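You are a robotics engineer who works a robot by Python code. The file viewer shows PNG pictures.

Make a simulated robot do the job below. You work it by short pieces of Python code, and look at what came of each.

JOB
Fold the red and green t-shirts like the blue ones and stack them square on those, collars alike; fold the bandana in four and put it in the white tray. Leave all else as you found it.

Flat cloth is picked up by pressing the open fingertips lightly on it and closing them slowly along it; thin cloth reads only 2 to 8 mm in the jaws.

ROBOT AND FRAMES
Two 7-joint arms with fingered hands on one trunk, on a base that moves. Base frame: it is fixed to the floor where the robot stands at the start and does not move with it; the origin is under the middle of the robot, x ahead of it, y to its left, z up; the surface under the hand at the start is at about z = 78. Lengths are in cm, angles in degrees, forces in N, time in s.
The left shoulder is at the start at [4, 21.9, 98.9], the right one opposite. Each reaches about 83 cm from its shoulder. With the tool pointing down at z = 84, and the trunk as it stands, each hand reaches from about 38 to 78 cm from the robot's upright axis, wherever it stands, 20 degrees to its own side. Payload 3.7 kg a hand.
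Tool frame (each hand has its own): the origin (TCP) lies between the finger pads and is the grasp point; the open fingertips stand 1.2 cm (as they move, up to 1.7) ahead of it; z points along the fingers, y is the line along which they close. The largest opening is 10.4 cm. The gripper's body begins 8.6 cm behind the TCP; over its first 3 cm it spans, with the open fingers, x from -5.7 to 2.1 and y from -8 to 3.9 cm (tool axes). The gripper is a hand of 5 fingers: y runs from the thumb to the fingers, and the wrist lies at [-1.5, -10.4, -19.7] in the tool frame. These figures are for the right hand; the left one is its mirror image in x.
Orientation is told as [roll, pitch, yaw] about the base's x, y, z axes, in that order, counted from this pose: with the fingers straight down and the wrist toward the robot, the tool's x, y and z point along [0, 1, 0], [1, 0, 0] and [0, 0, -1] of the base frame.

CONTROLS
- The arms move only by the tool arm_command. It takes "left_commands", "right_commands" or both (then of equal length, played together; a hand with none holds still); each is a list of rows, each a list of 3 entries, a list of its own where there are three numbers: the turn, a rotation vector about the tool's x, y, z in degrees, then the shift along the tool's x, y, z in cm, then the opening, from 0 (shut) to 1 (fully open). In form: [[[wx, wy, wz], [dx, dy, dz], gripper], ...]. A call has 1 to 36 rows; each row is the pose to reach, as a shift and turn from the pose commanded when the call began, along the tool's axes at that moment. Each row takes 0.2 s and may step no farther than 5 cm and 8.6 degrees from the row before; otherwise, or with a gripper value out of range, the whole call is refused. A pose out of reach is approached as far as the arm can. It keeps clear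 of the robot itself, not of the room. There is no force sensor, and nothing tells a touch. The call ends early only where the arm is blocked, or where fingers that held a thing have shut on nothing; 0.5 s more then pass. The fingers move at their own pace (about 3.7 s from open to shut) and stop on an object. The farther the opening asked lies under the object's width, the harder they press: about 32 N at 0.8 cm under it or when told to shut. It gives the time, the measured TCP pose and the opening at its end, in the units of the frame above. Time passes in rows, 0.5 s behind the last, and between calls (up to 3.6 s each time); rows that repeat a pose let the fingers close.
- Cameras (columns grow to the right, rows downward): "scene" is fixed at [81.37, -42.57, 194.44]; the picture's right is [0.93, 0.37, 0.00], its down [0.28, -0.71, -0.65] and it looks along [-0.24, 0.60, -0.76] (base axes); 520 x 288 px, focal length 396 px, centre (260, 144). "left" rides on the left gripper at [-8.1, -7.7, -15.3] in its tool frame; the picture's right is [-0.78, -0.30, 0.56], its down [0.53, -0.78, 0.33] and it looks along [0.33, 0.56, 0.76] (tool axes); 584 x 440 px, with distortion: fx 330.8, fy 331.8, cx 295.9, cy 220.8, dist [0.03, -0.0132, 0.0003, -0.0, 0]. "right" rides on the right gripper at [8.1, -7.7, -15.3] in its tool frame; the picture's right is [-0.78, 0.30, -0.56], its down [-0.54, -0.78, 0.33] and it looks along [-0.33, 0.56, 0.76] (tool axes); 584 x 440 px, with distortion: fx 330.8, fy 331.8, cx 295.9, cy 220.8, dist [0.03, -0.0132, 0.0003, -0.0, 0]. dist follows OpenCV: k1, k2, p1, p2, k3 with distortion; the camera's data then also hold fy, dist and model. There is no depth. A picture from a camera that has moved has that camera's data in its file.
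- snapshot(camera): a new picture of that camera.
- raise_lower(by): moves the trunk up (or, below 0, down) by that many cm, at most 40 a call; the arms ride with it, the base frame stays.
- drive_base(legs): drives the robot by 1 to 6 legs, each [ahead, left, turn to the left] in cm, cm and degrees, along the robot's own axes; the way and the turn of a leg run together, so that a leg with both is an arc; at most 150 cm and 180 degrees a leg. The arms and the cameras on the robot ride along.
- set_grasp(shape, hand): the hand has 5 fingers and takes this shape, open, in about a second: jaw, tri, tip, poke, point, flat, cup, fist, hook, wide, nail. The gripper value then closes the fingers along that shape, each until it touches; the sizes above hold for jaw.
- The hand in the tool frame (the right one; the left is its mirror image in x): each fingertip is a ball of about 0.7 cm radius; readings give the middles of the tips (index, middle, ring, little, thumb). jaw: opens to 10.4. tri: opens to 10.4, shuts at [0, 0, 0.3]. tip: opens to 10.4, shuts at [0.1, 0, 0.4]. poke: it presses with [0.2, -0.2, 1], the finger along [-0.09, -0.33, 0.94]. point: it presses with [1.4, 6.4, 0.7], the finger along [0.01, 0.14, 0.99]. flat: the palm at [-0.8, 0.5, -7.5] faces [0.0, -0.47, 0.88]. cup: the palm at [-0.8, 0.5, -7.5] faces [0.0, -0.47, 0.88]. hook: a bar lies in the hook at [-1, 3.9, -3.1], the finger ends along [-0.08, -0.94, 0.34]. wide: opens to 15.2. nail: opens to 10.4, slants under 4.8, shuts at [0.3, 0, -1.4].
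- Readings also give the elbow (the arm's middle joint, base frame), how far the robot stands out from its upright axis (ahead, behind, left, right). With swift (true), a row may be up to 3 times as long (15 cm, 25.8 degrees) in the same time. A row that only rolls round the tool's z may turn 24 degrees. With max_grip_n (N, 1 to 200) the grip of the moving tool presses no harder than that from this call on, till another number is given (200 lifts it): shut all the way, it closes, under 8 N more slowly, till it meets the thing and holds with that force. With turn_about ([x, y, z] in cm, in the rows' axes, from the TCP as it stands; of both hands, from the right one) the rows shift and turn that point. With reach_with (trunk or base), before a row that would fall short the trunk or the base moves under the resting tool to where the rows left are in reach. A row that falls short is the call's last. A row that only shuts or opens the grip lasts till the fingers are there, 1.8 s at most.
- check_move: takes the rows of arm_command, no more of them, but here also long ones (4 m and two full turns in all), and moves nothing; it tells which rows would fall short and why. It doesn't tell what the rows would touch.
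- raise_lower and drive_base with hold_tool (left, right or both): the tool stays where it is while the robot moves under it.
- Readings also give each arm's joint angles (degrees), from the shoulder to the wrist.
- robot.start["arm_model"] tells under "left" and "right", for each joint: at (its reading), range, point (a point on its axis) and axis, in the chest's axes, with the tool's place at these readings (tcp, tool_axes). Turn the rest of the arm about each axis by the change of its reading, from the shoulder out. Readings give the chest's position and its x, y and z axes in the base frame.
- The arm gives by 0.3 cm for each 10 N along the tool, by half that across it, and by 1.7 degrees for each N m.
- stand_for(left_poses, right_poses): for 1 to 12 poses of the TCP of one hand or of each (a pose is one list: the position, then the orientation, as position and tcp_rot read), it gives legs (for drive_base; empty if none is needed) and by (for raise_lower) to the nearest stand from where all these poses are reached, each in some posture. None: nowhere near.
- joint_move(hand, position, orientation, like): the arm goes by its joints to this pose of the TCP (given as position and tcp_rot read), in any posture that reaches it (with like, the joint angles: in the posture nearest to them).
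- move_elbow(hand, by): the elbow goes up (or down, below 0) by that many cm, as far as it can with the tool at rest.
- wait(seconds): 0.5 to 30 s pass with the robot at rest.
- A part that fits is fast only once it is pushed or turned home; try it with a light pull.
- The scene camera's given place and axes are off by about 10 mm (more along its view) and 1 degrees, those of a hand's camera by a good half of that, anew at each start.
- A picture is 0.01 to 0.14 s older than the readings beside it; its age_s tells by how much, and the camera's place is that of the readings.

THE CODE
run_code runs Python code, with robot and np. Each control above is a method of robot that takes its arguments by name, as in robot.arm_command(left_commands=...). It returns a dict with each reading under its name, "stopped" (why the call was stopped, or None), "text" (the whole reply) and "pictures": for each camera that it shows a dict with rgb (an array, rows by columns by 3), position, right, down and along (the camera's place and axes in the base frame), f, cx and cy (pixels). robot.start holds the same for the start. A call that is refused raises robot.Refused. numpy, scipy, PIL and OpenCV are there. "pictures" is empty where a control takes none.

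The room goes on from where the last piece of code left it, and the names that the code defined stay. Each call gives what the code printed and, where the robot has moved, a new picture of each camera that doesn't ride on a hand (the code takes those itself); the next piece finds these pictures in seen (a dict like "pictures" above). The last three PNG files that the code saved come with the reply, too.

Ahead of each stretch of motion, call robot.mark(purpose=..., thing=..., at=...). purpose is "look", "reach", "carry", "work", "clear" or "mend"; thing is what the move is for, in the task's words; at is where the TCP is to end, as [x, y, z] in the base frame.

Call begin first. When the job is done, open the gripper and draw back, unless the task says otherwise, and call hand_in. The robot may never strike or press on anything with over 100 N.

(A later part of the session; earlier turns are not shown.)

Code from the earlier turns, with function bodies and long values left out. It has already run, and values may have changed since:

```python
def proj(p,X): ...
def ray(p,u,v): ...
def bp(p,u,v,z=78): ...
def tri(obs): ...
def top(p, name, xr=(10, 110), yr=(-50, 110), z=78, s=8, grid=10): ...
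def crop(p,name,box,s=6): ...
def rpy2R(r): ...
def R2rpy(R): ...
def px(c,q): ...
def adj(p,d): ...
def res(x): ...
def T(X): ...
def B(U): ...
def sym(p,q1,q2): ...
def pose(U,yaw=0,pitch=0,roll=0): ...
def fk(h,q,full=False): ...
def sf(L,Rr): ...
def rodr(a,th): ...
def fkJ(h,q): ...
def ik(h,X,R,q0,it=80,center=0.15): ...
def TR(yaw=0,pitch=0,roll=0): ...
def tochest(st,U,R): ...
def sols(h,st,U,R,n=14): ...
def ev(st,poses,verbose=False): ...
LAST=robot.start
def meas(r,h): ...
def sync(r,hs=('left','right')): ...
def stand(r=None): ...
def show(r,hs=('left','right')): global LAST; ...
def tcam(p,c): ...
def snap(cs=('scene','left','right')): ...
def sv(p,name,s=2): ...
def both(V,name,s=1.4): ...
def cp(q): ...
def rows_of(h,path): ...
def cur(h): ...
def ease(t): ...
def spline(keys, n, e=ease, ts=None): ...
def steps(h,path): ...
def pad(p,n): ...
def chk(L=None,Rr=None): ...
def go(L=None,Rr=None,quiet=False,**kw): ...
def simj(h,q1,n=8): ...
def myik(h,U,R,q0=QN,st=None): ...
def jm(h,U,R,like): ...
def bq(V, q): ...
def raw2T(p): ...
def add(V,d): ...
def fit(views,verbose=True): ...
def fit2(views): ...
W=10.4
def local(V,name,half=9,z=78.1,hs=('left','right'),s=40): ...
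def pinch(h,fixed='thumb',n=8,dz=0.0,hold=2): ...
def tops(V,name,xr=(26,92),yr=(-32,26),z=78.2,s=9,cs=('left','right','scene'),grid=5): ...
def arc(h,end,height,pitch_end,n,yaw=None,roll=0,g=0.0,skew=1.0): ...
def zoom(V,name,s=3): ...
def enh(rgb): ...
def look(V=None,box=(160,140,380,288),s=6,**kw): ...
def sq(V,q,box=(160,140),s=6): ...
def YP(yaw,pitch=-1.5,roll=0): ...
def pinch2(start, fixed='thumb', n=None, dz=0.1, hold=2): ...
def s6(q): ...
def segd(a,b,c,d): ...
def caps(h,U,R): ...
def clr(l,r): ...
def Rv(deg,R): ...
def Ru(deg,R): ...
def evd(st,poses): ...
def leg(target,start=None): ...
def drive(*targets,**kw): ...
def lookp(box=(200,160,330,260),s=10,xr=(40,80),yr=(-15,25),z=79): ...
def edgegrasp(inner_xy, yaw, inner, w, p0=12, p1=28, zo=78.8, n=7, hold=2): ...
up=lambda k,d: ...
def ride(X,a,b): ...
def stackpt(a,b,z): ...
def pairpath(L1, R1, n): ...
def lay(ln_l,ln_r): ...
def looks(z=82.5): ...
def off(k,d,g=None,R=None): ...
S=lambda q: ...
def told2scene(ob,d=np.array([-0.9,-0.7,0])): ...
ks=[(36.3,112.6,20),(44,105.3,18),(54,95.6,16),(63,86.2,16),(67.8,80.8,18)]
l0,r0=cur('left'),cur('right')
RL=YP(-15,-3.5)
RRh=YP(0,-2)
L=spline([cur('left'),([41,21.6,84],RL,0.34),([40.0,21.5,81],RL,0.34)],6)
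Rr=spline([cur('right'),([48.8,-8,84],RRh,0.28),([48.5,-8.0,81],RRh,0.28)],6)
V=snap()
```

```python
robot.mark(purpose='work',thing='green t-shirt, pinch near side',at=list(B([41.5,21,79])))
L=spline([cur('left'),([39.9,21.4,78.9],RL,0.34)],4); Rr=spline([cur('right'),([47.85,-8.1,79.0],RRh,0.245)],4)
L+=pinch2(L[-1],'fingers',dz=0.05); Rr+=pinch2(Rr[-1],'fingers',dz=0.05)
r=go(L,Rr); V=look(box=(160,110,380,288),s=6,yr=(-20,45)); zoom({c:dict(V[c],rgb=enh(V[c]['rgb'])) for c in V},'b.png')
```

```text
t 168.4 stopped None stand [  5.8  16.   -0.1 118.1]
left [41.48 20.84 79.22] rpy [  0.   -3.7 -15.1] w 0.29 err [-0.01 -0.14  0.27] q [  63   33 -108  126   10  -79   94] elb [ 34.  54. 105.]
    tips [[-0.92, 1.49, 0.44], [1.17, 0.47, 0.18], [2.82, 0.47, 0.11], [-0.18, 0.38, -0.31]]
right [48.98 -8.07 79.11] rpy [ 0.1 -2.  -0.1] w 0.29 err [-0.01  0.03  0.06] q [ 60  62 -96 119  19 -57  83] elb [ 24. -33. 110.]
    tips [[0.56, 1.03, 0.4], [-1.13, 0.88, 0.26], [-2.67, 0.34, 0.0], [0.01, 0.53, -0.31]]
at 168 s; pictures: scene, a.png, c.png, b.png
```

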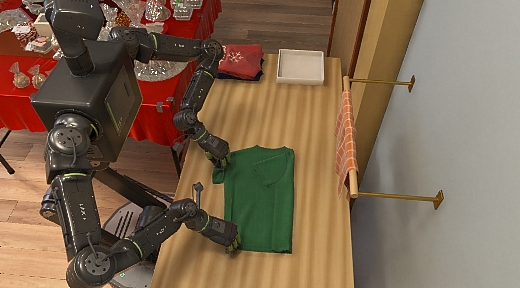

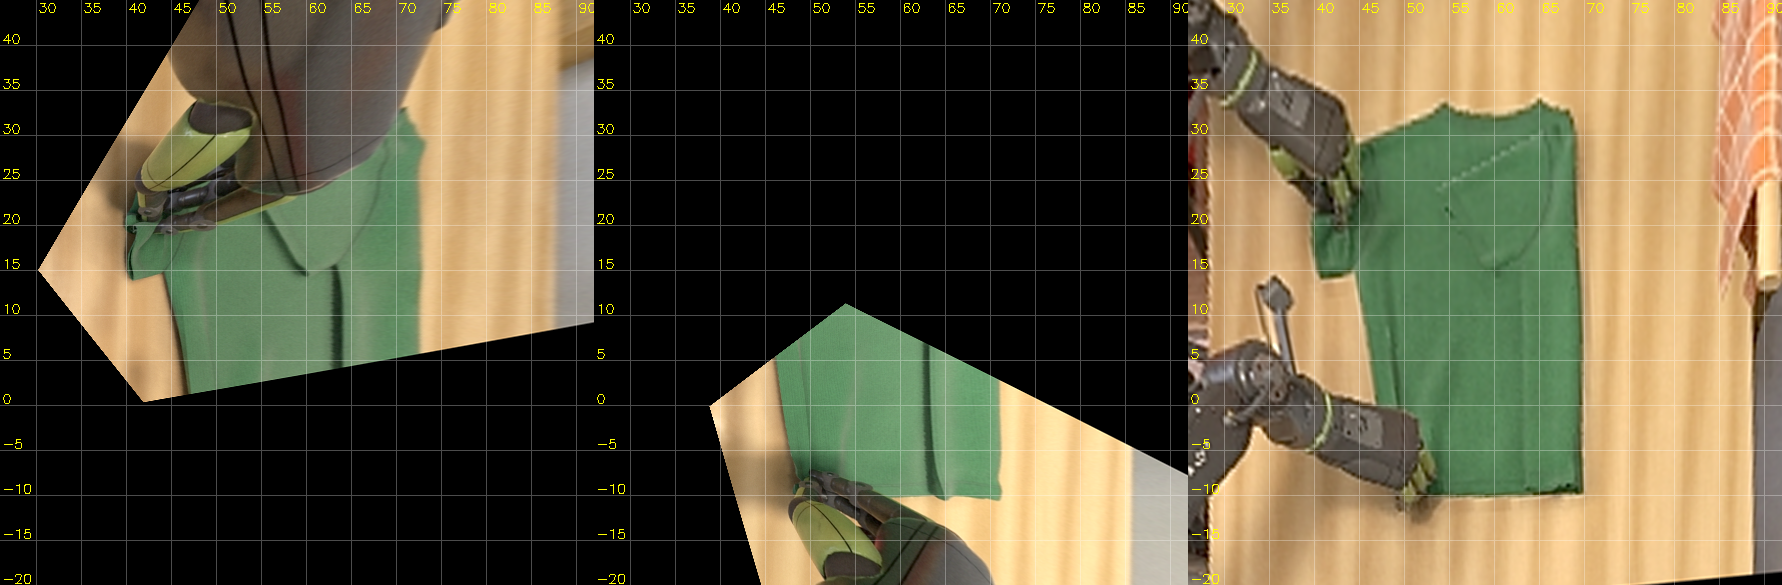

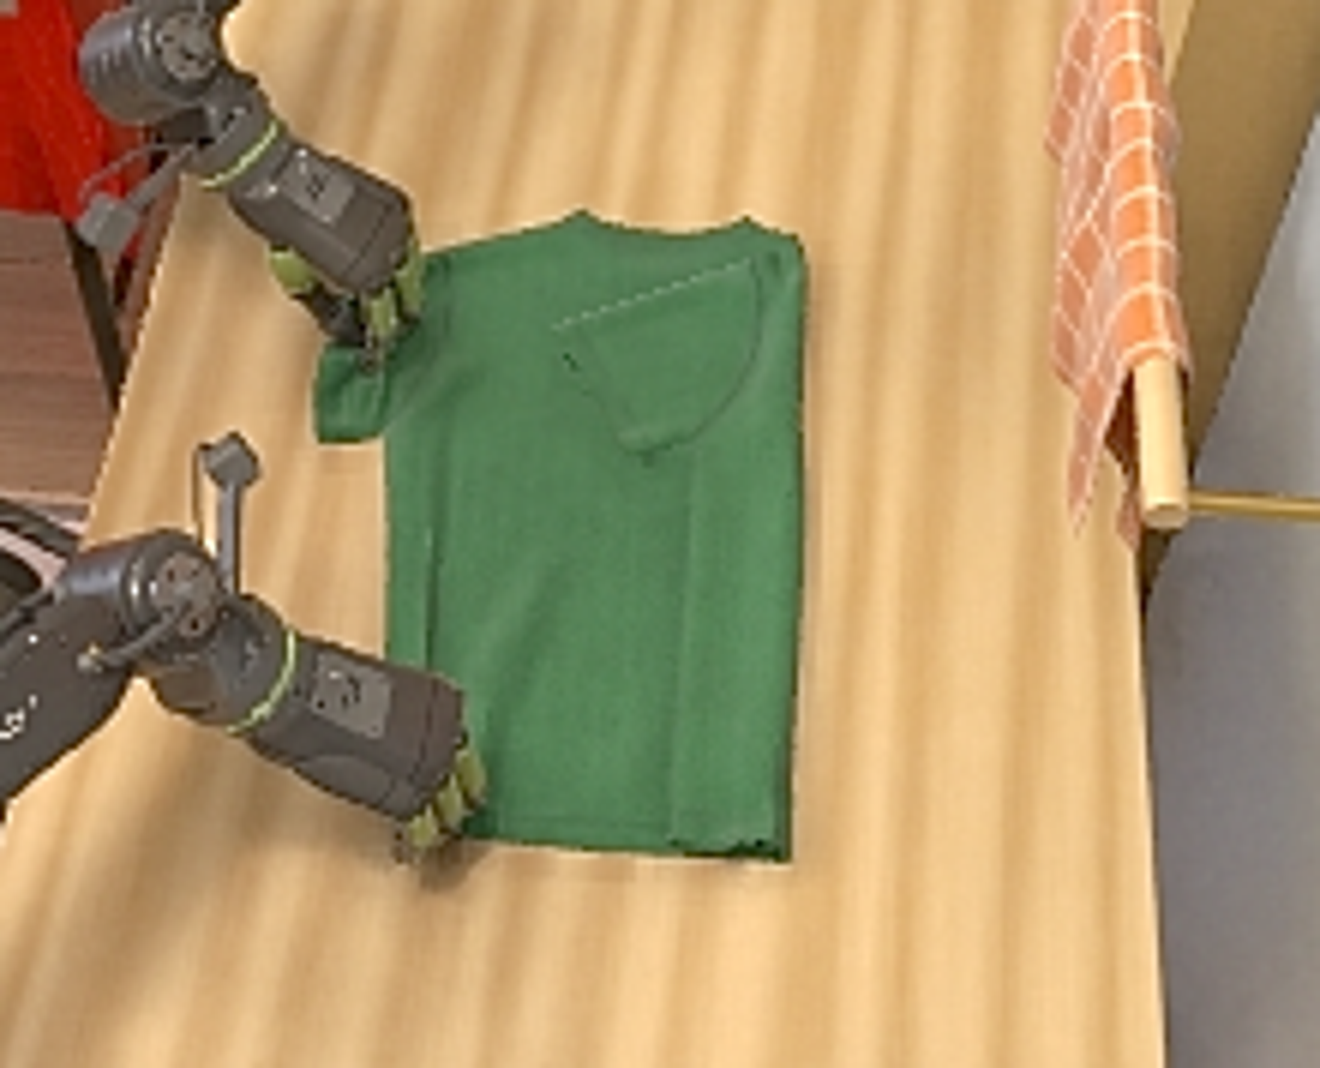

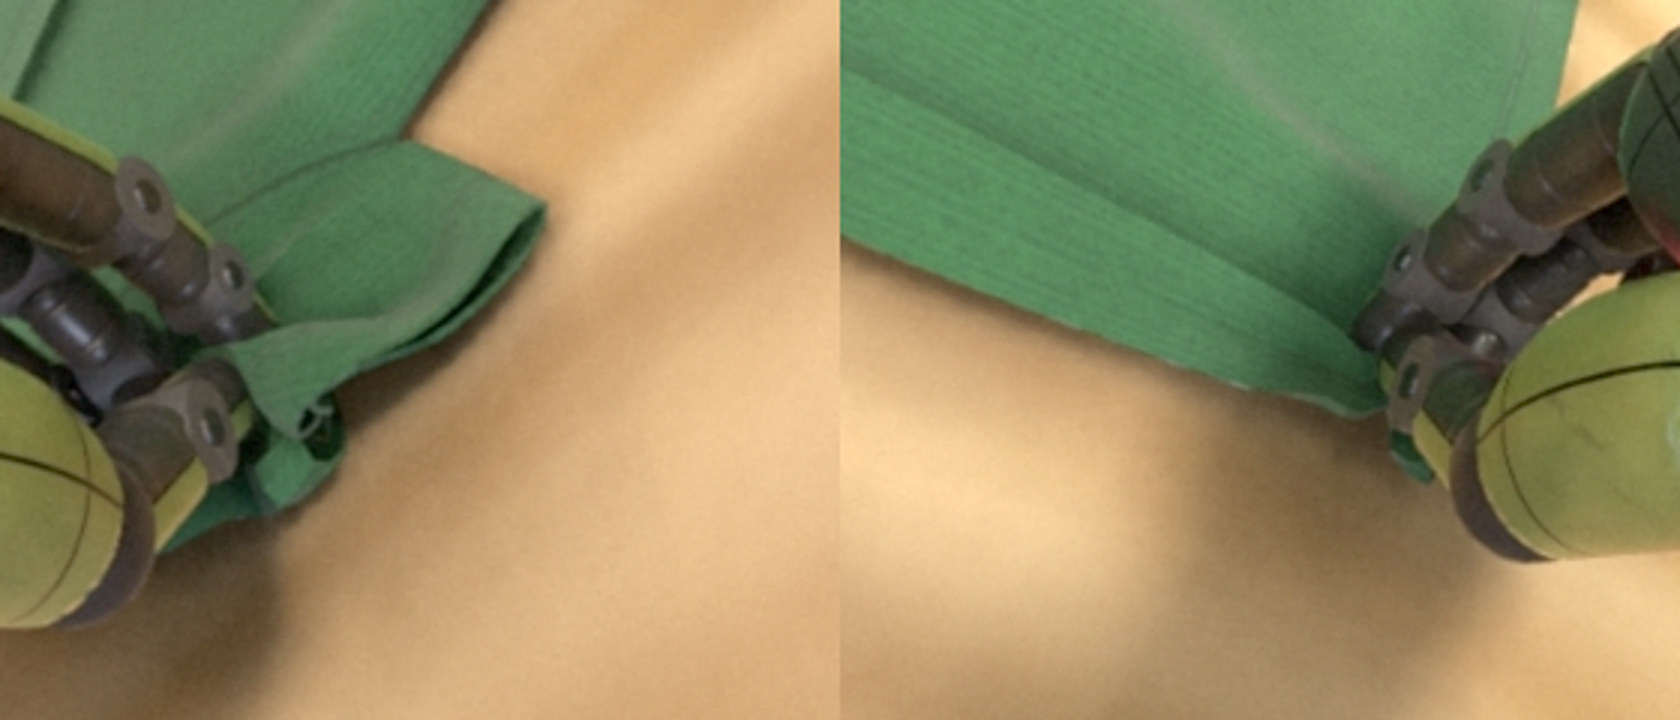

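```python
robot.mark(purpose='work',thing='green t-shirt, fold near side in',at=list(B([59.5,20.9,81.6])))
L=arc('left',[59.5,20.9,81.6],7.0,YP(0,45),17); Rr=arc('right',[56.2,-8.1,81.0],2.3,YP(0,52),17)
chk(L,Rr)
r=go(L,Rr); V=look(box=(160,110,380,288),s=6,yr=(-20,45))
```

```text
CHECK every row is in reach
left fingertips at the last pose, as now bent (base frame): [[52.2, 36.1, 80.3], [51.2, 38.0, 81.1], [50.7, 39.5, 81.3], [51.3, 41.3, 82.0], [51.8, 36.7, 81.5]]
right fingertips at the last pose, as now bent (base frame): [[56.4, 8.7, 79.8], [56.8, 7.0, 80.0], [57.2, 5.5, 80.6], [58.6, 4.3, 81.2], [56.8, 8.1, 80.7]]
t 173.2 stopped None stand [  6.1  16.   -0.1 118.1]
left [59.58 20.97 81.61] rpy [ 0.3 44.7  0.1] w 0.06 err [0.08 0.07 0.01] q [ 74   0 -88  31  84 -84  31] elb [ 40.  36. 110.]
    tips [[-0.76, 1.51, 0.6], [1.16, 0.48, 0.26], [2.88, 0.27, 0.1], [-0.2, 0.43, -0.24]]
right [56.21 -8.1  80.95] rpy [ 0.3 52.   0.3] w 0.26 err [ 0.01  0.   -0.05] q [ 74  25 -93  45  92 -87  20] elb [ 38. -18. 110.]
    tips [[0.56, 1.03, 0.4], [-1.08, 0.94, 0.38], [-2.67, 0.34, 0.0], [0.09, 0.56, -0.38]]
at 173 s; pictures: scene, b.png, a.png, c.png
```

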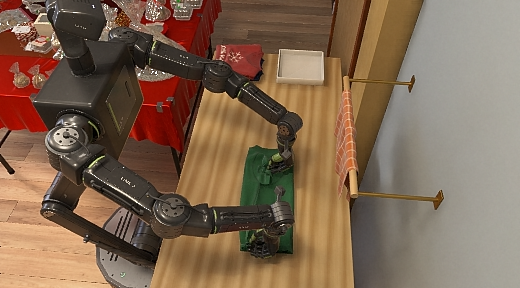

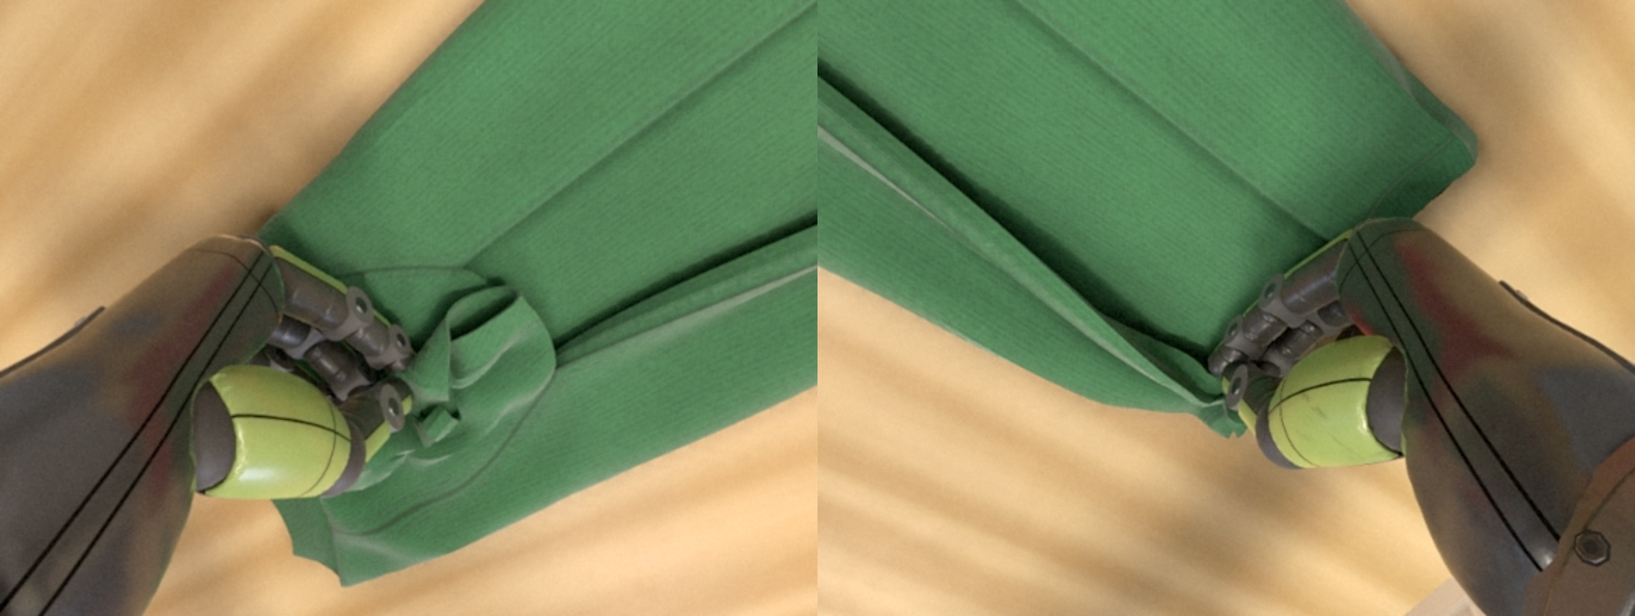

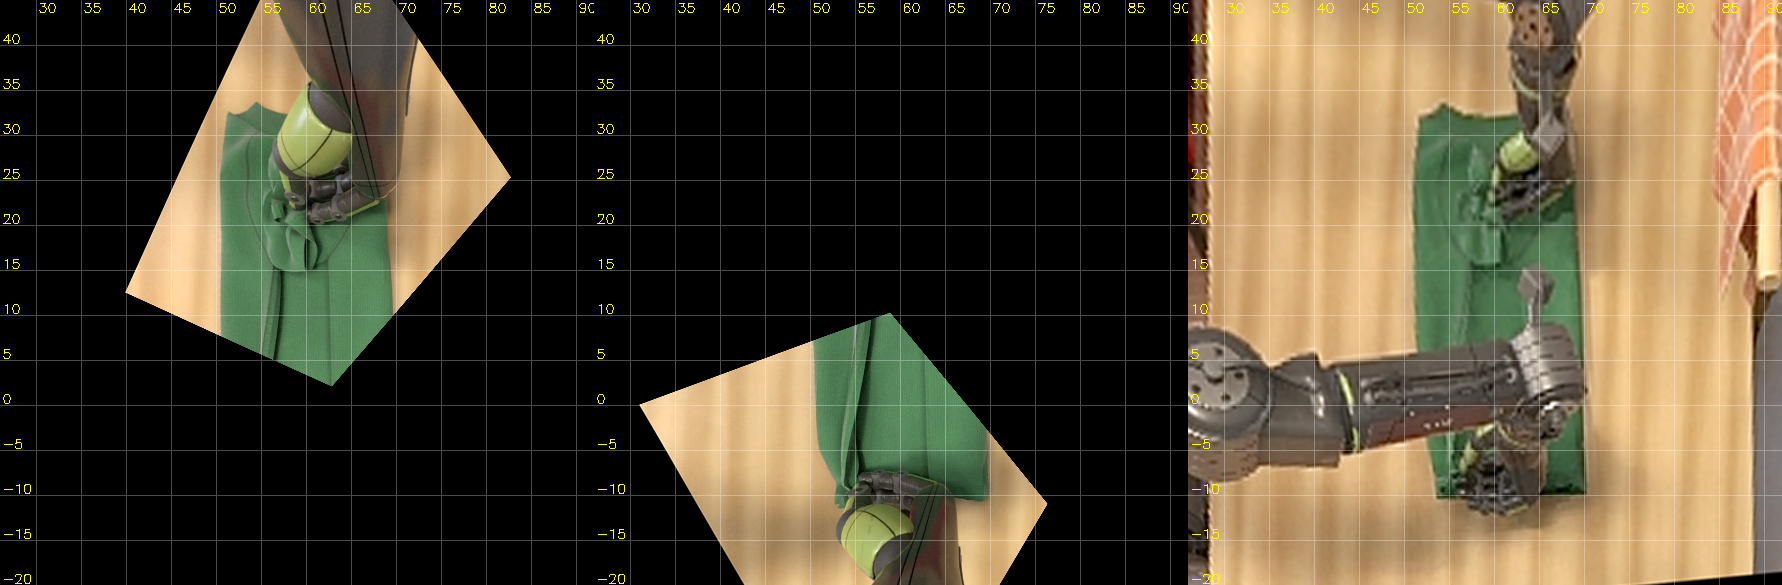

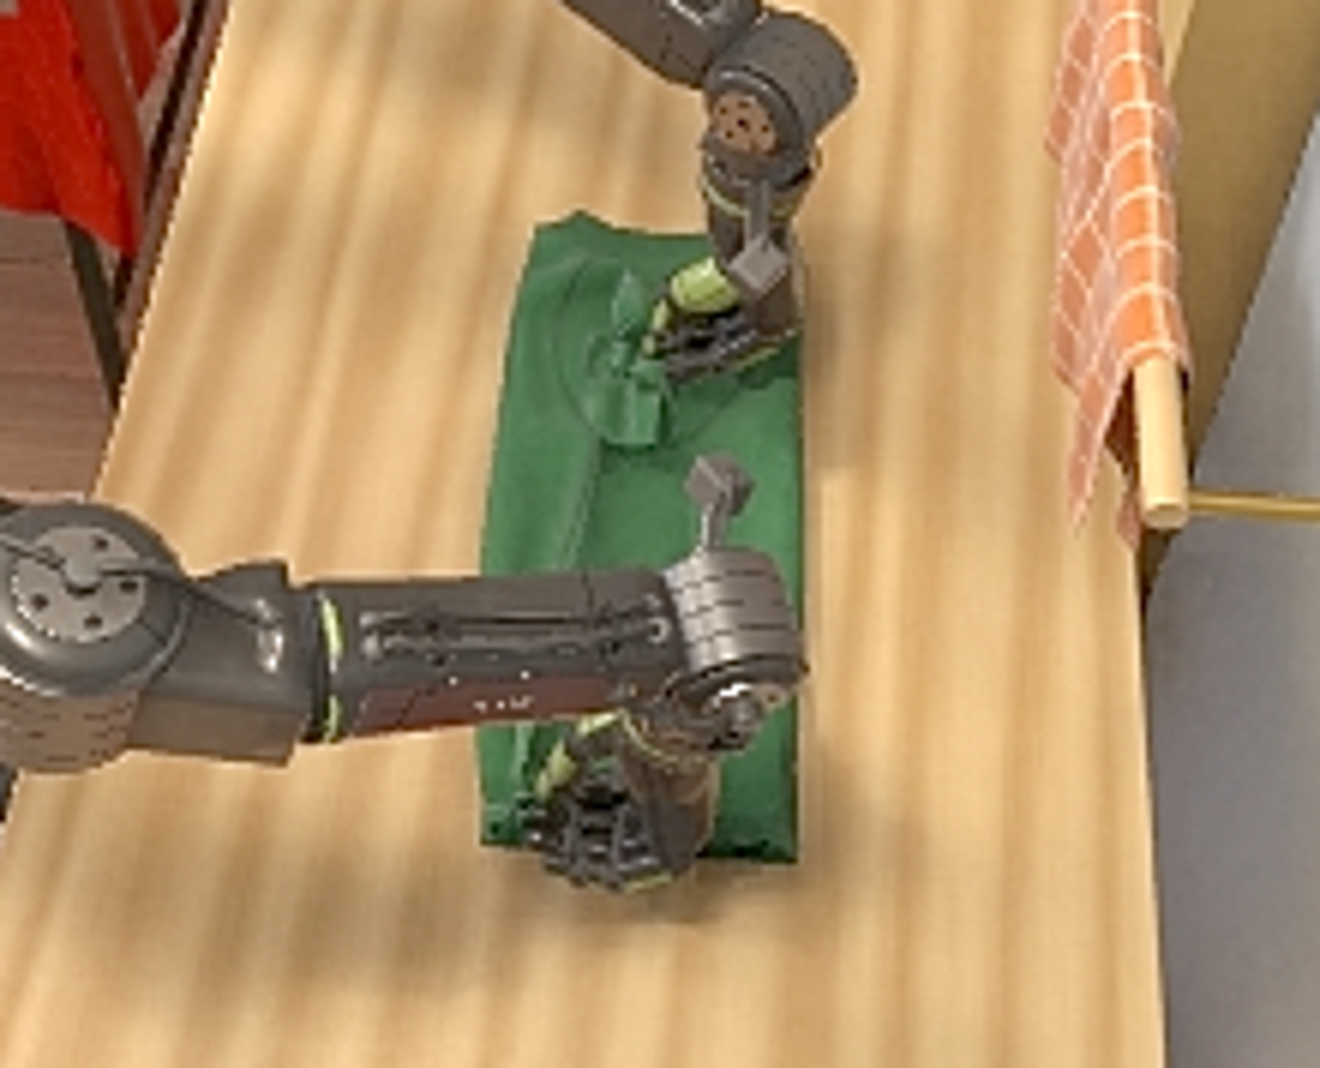

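```python
robot.mark(purpose='clear',thing='green t-shirt, near side',at=list(B([64,18,86])))
L=spline([cur('left'),([58.6,20.9,82.1],YP(0,10),0.3)],6,e=lambda t:t)
Rr=spline([cur('right'),([56.0,-8.1,81.7],YP(0,45),0.28)],6,e=lambda t:t)
L+=spline([L[-1],([59.2,20.9,81.6],YP(0,-8),0.3),([64.6,20.9,81.6],YP(0,-10),0.3),([65.2,20.5,84],YP(0,-6),0.3),([63,17,88],YP(-15,0),0.3)],13,ts=[0,0.25,0.62,0.8,1],e=lambda t:t)
Rr+=spline([Rr[-1],([57.6,-8.1,82.5],YP(0,32),0.28),([57,-8.1,85],YP(0,10),0.28),([55.5,-8.5,87],YP(8,0),0.3)],13)
chk(L,Rr)
r=go(L,Rr); V=look(box=(200,130,330,270),s=8,yr=(-20,45))
```

```text
CHECK every row is in reach
left fingertips at the last pose, as now bent (base frame): [[57.3, 33.2, 87.4], [56.2, 35.2, 87.7], [56.0, 36.8, 87.9], [56.0, 38.2, 89.2], [56.2, 33.8, 88.2]]
right fingertips at the last pose, as now bent (base frame): [[56.4, 8.4, 86.5], [56.9, 6.8, 86.5], [57.1, 5.1, 86.9], [57.8, 3.8, 88.1], [56.1, 7.7, 87.2]]
t 178.2 stopped None stand [  6.   16.   -0.1 118. ]
left [63.07 17.06 88.04] rpy [  0.2  -0.1 -15.1] w 3.1 err [0.07 0.06 0.04] q [  84   20 -100   86   50  -58   65] elb [ 40.  47. 114.]
    tips [[-0.57, 2.3, 0.39], [1.07, 2.34, 0.39], [2.8, 2.33, 0.09], [-0.03, -2.23, 0.33]]
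right [55.45 -8.51 86.95] rpy [0.2 0.2 7.7] w 3.17 err [-0.05 -0.01 -0.05] q [ 77  61 -95 112  46 -53  58] elb [ 26. -33. 114.]
    tips [[0.65, 2.19, 0.36], [-1.05, 2.23, 0.37], [-2.7, 2.27, 0.02], [0.02, -2.41, 0.27]]
at 178 s; pictures: scene, b.png, a.png, c.png
```

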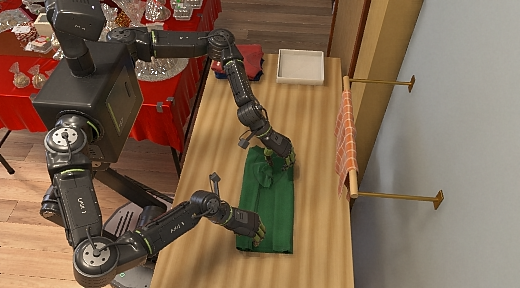

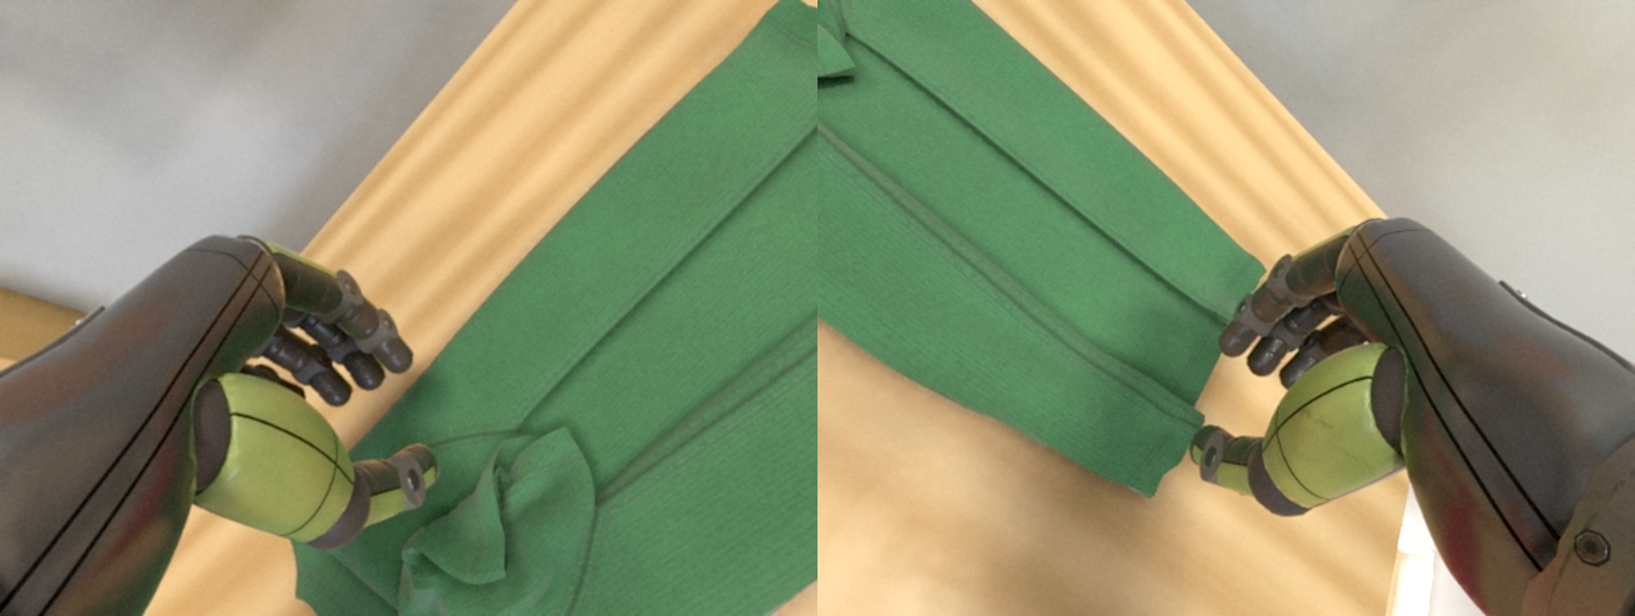

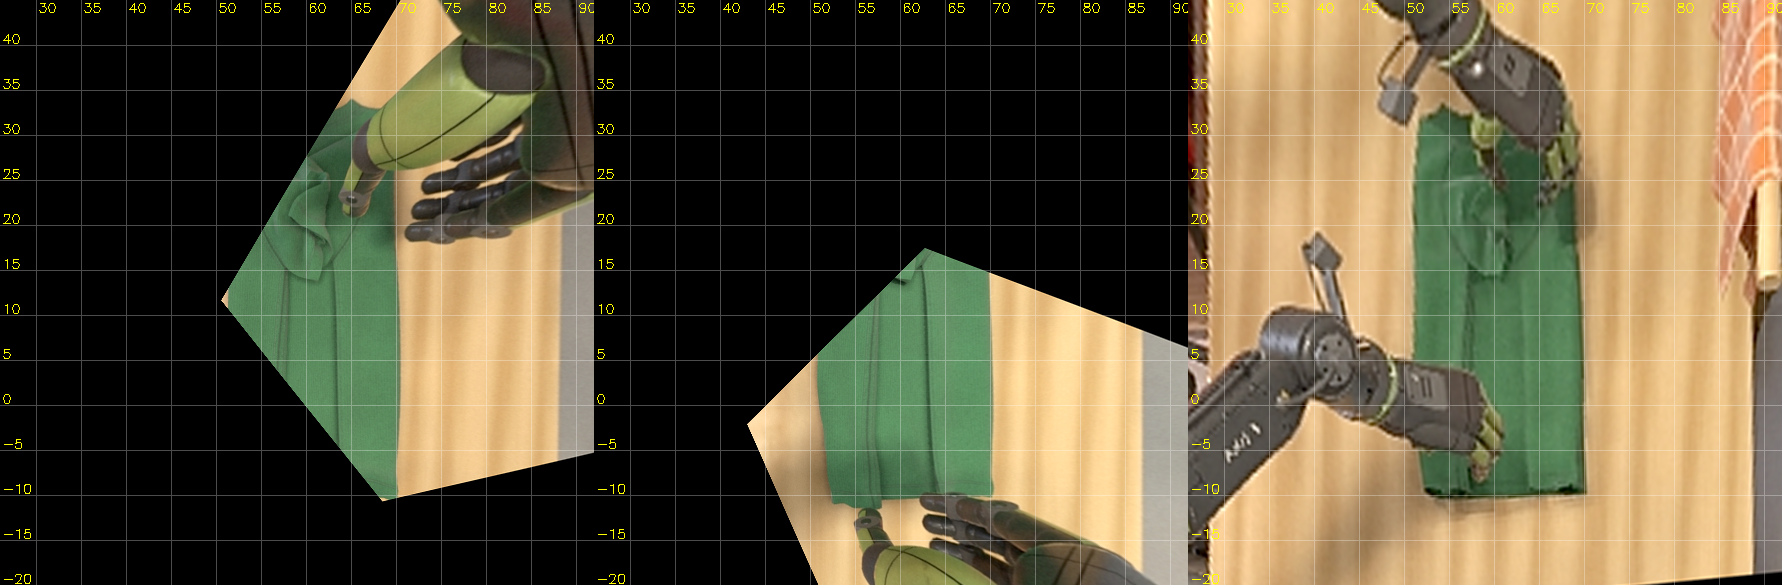

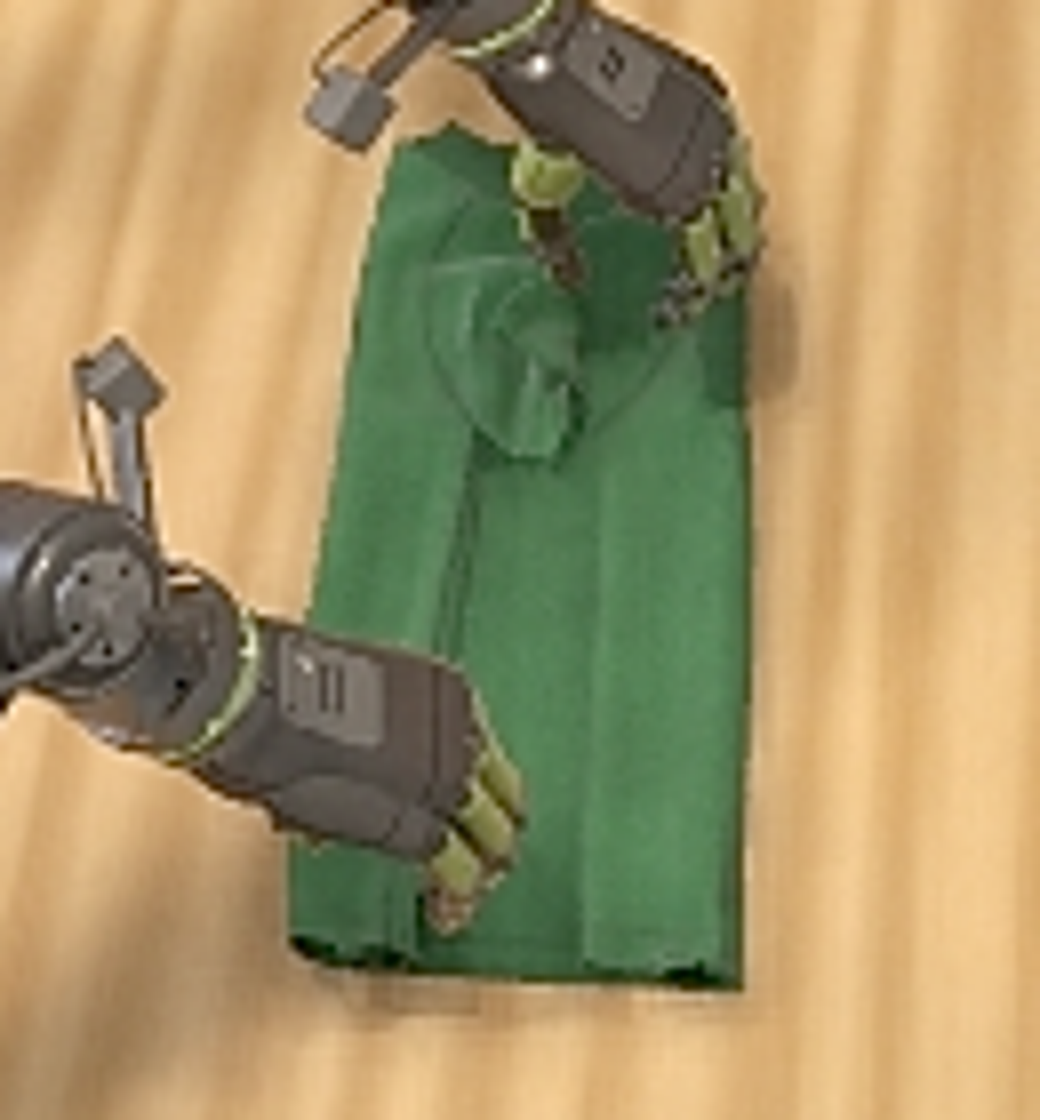

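```python
V=look(box=(180,110,340,260),s=7,xr=(40,82),yr=(-16,40),z=79,s_=None) if False else None
V=snap(); Ve={c:dict(V[c],rgb=enh(V[c]['rgb'])) for c in V}
both(Ve,'b.png'); tops(Ve,'a.png',xr=(42,80),yr=(-16,40),z=79,s=14); crop(Ve['scene'],'c.png',(0,0,520,288),3)
show(LAST); print(stand())
```

```text
t 178.2 stopped None stand [  6.   16.   -0.1 118. ]
left [63.07 17.06 88.04] rpy [  0.2  -0.1 -15.1] w 3.1 err [0.07 0.06 0.04] q [  84   20 -100   86   50  -58   65] elb [ 40.  47. 114.]
    tips [[-0.57, 2.3, 0.39], [1.07, 2.34, 0.39], [2.8, 2.33, 0.09], [-0.03, -2.23, 0.33]]
right [55.45 -8.51 86.95] rpy [0.2 0.2 7.7] w 3.17 err [-0.05 -0.01 -0.05] q [ 77  61 -95 112  46 -53  58] elb [ 26. -33. 114.]
    tips [[0.65, 2.19, 0.36], [-1.05, 2.23, 0.37], [-2.7, 2.27, 0.02], [0.02, -2.41, 0.27]]
(np.float64(5.983251031866312), np.float64(15.973531453303332), np.float64(-0.0646919937251802), np.float64(117.98000000000003))
at 178 s; pictures: b.png, a.png, c.png
```

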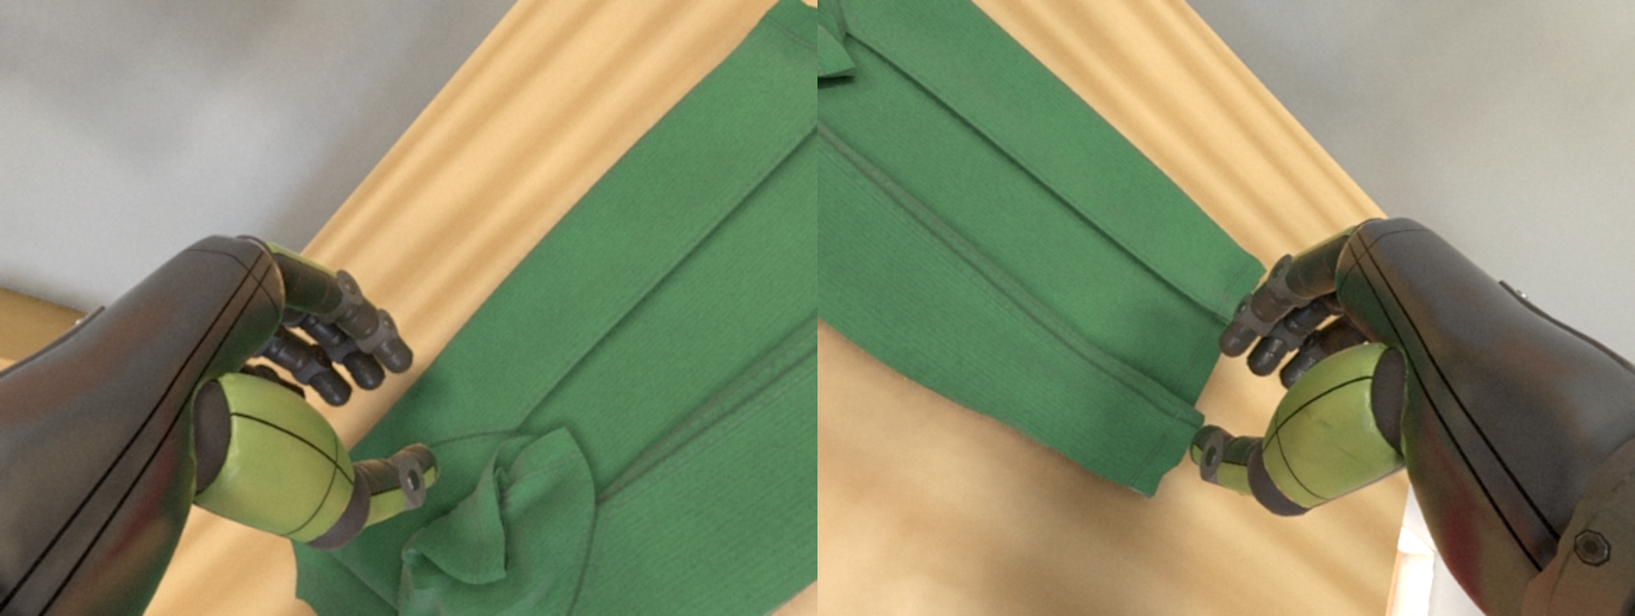

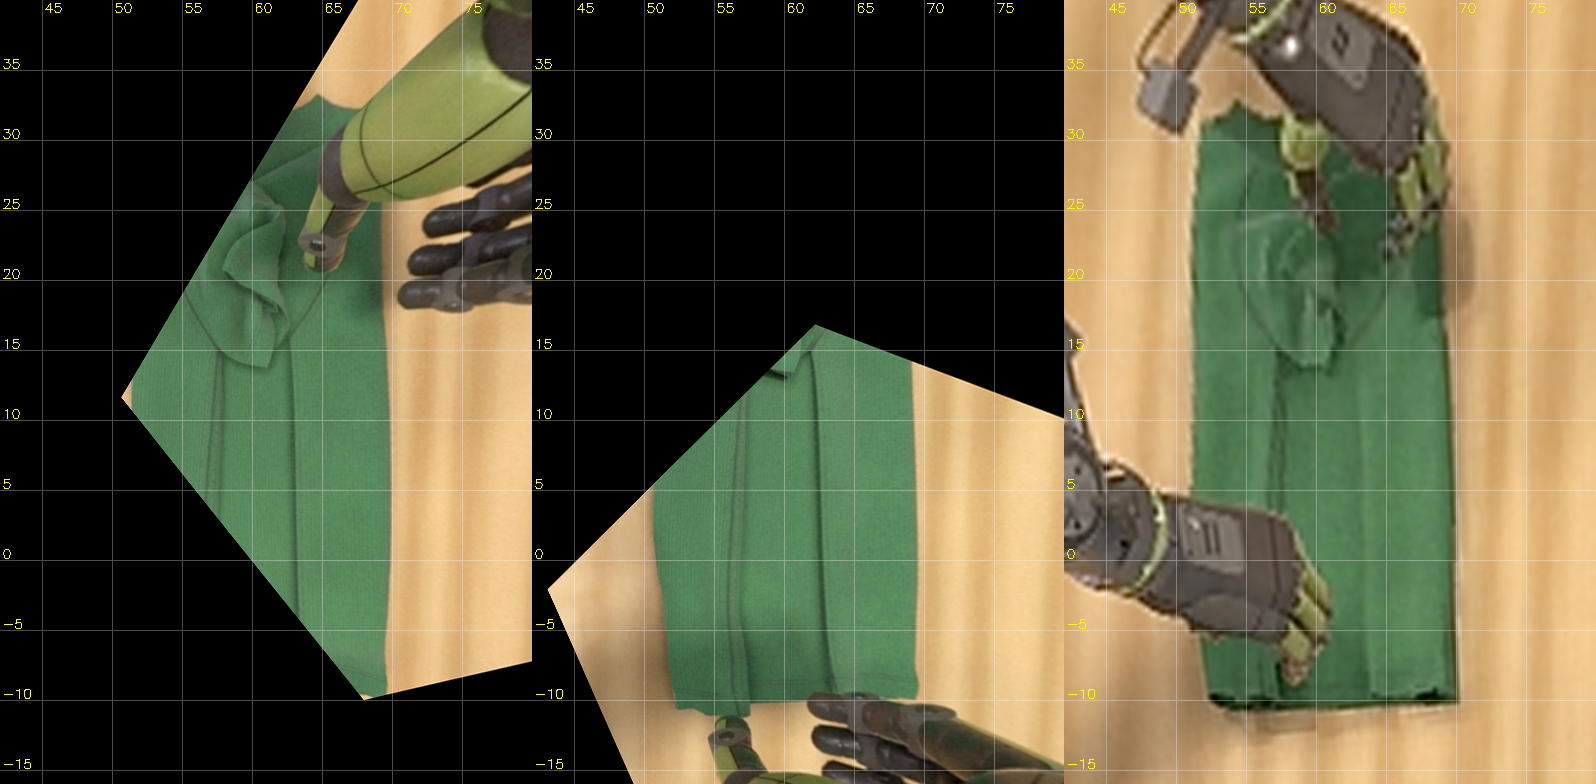

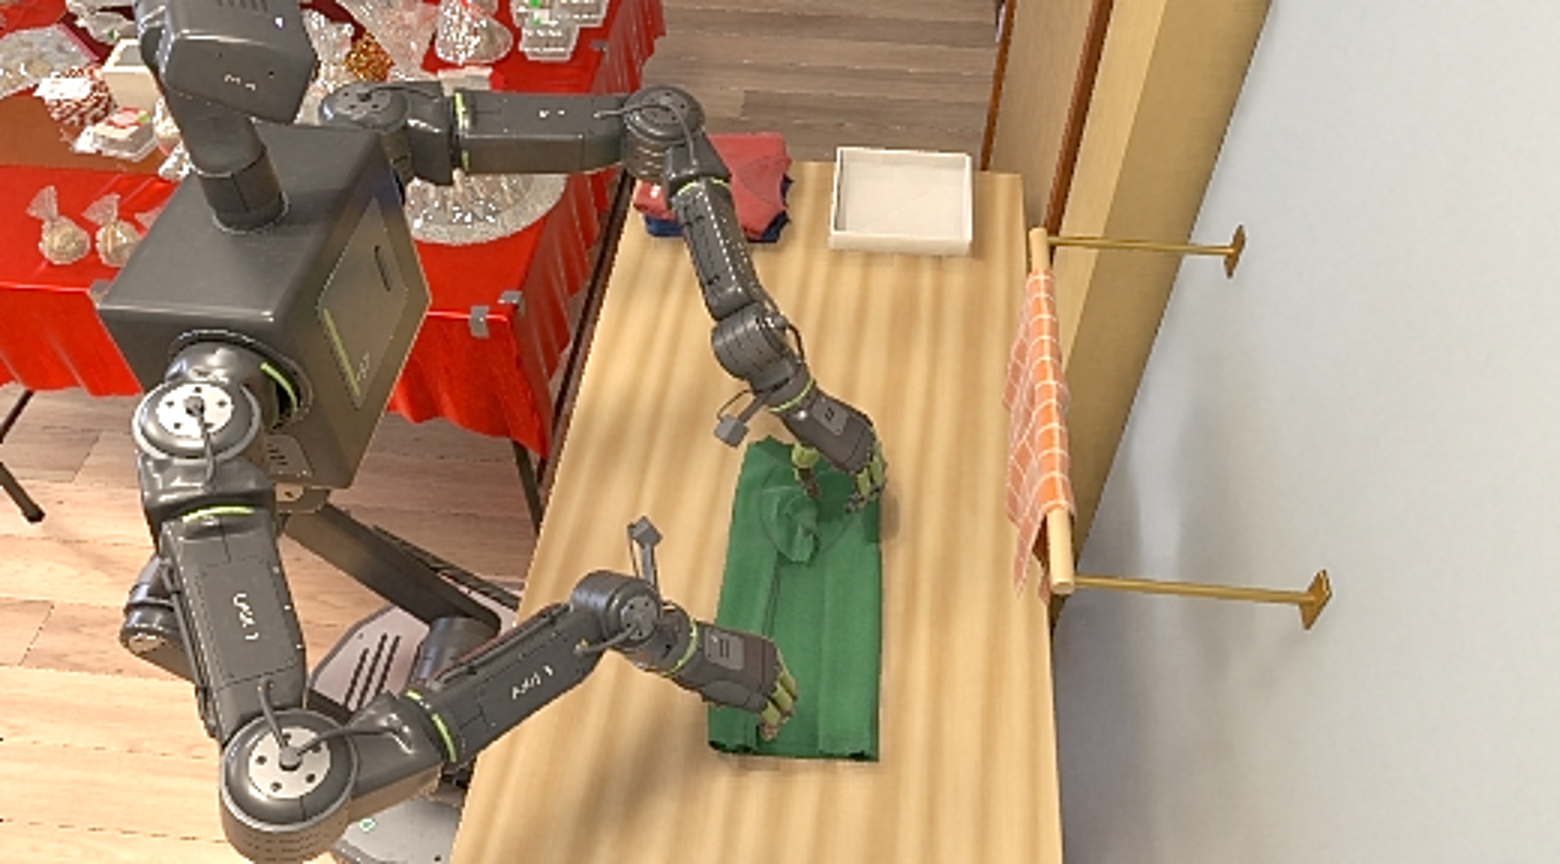

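```python
def fk_tip(tip_uvz,R,h='left',g=0.3):
    # TCP pose that puts the bottom of the middle fingertip at tip_uvz
    t=np.array([1.07 if h=='left' else -1.07,g*W/2+0.75,0.39]); U=np.array(tip_uvz,float)+[0,0,0.7]-R@t; return (U,R,g)
Rs_=YP(-10,22)
k0=cur('left'); k1=fk_tip((55.3,21.8,82.0),Rs_); k2=fk_tip((56.8,21.8,79.8),Rs_); k3=fk_tip((60,21.8,79.6),Rs_); k4=fk_tip((64.5,21.8,79.6),Rs_); k5=fk_tip((66.3,21.0,81.5),Rs_)
k6=(np.array([65.5,14,88.]),YP(-22,3),0.32)
Lp=spline([k0,k1,k2],8)+spline([k2,k3,k4,k5,k6],13)
print(ev(stand(),[('left',k[0],k[1]) for k in (k1,k2,k4,k6)]), min(clr(l,cur('right')) for l in Lp))
chk(Lp)
robot.mark(purpose='work',thing='green t-shirt',at=list(B(k4[0])))
r=go(Lp)
V=snap(); Ve={c:dict(V[c],rgb=enh(V[c]['rgb'])) for c in V}
both(Ve,'b.png'); tops(Ve,'a.png',xr=(42,80),yr=(-16,40),z=79,s=14)
```

```text
[34, 35, 35, 34] 7.946304279953265
CHECK every row is in reach
left fingertips at the last pose, as now bent (base frame): [[61.2, 31.0, 87.5], [61.4, 32.7, 87.5], [61.5, 34.4, 87.8], [62.0, 35.8, 89.1], [56.7, 32.1, 87.8]]
t 182.9 stopped None stand [  6.   16.   -0.1 118. ]
left [65.55 14.02 87.96] rpy [  0.1   2.9 -22. ] w 3.3 err [ 0.05  0.02 -0.04] q [ 83  13 -98  72  61 -54  48] elb [ 41.  43. 114.]
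    tips [[-0.57, 2.3, 0.39], [1.07, 2.34, 0.39], [2.84, 2.41, 0.12], [-0.03, -2.41, 0.32]]
at 183 s; pictures: scene, b.png, a.png
```

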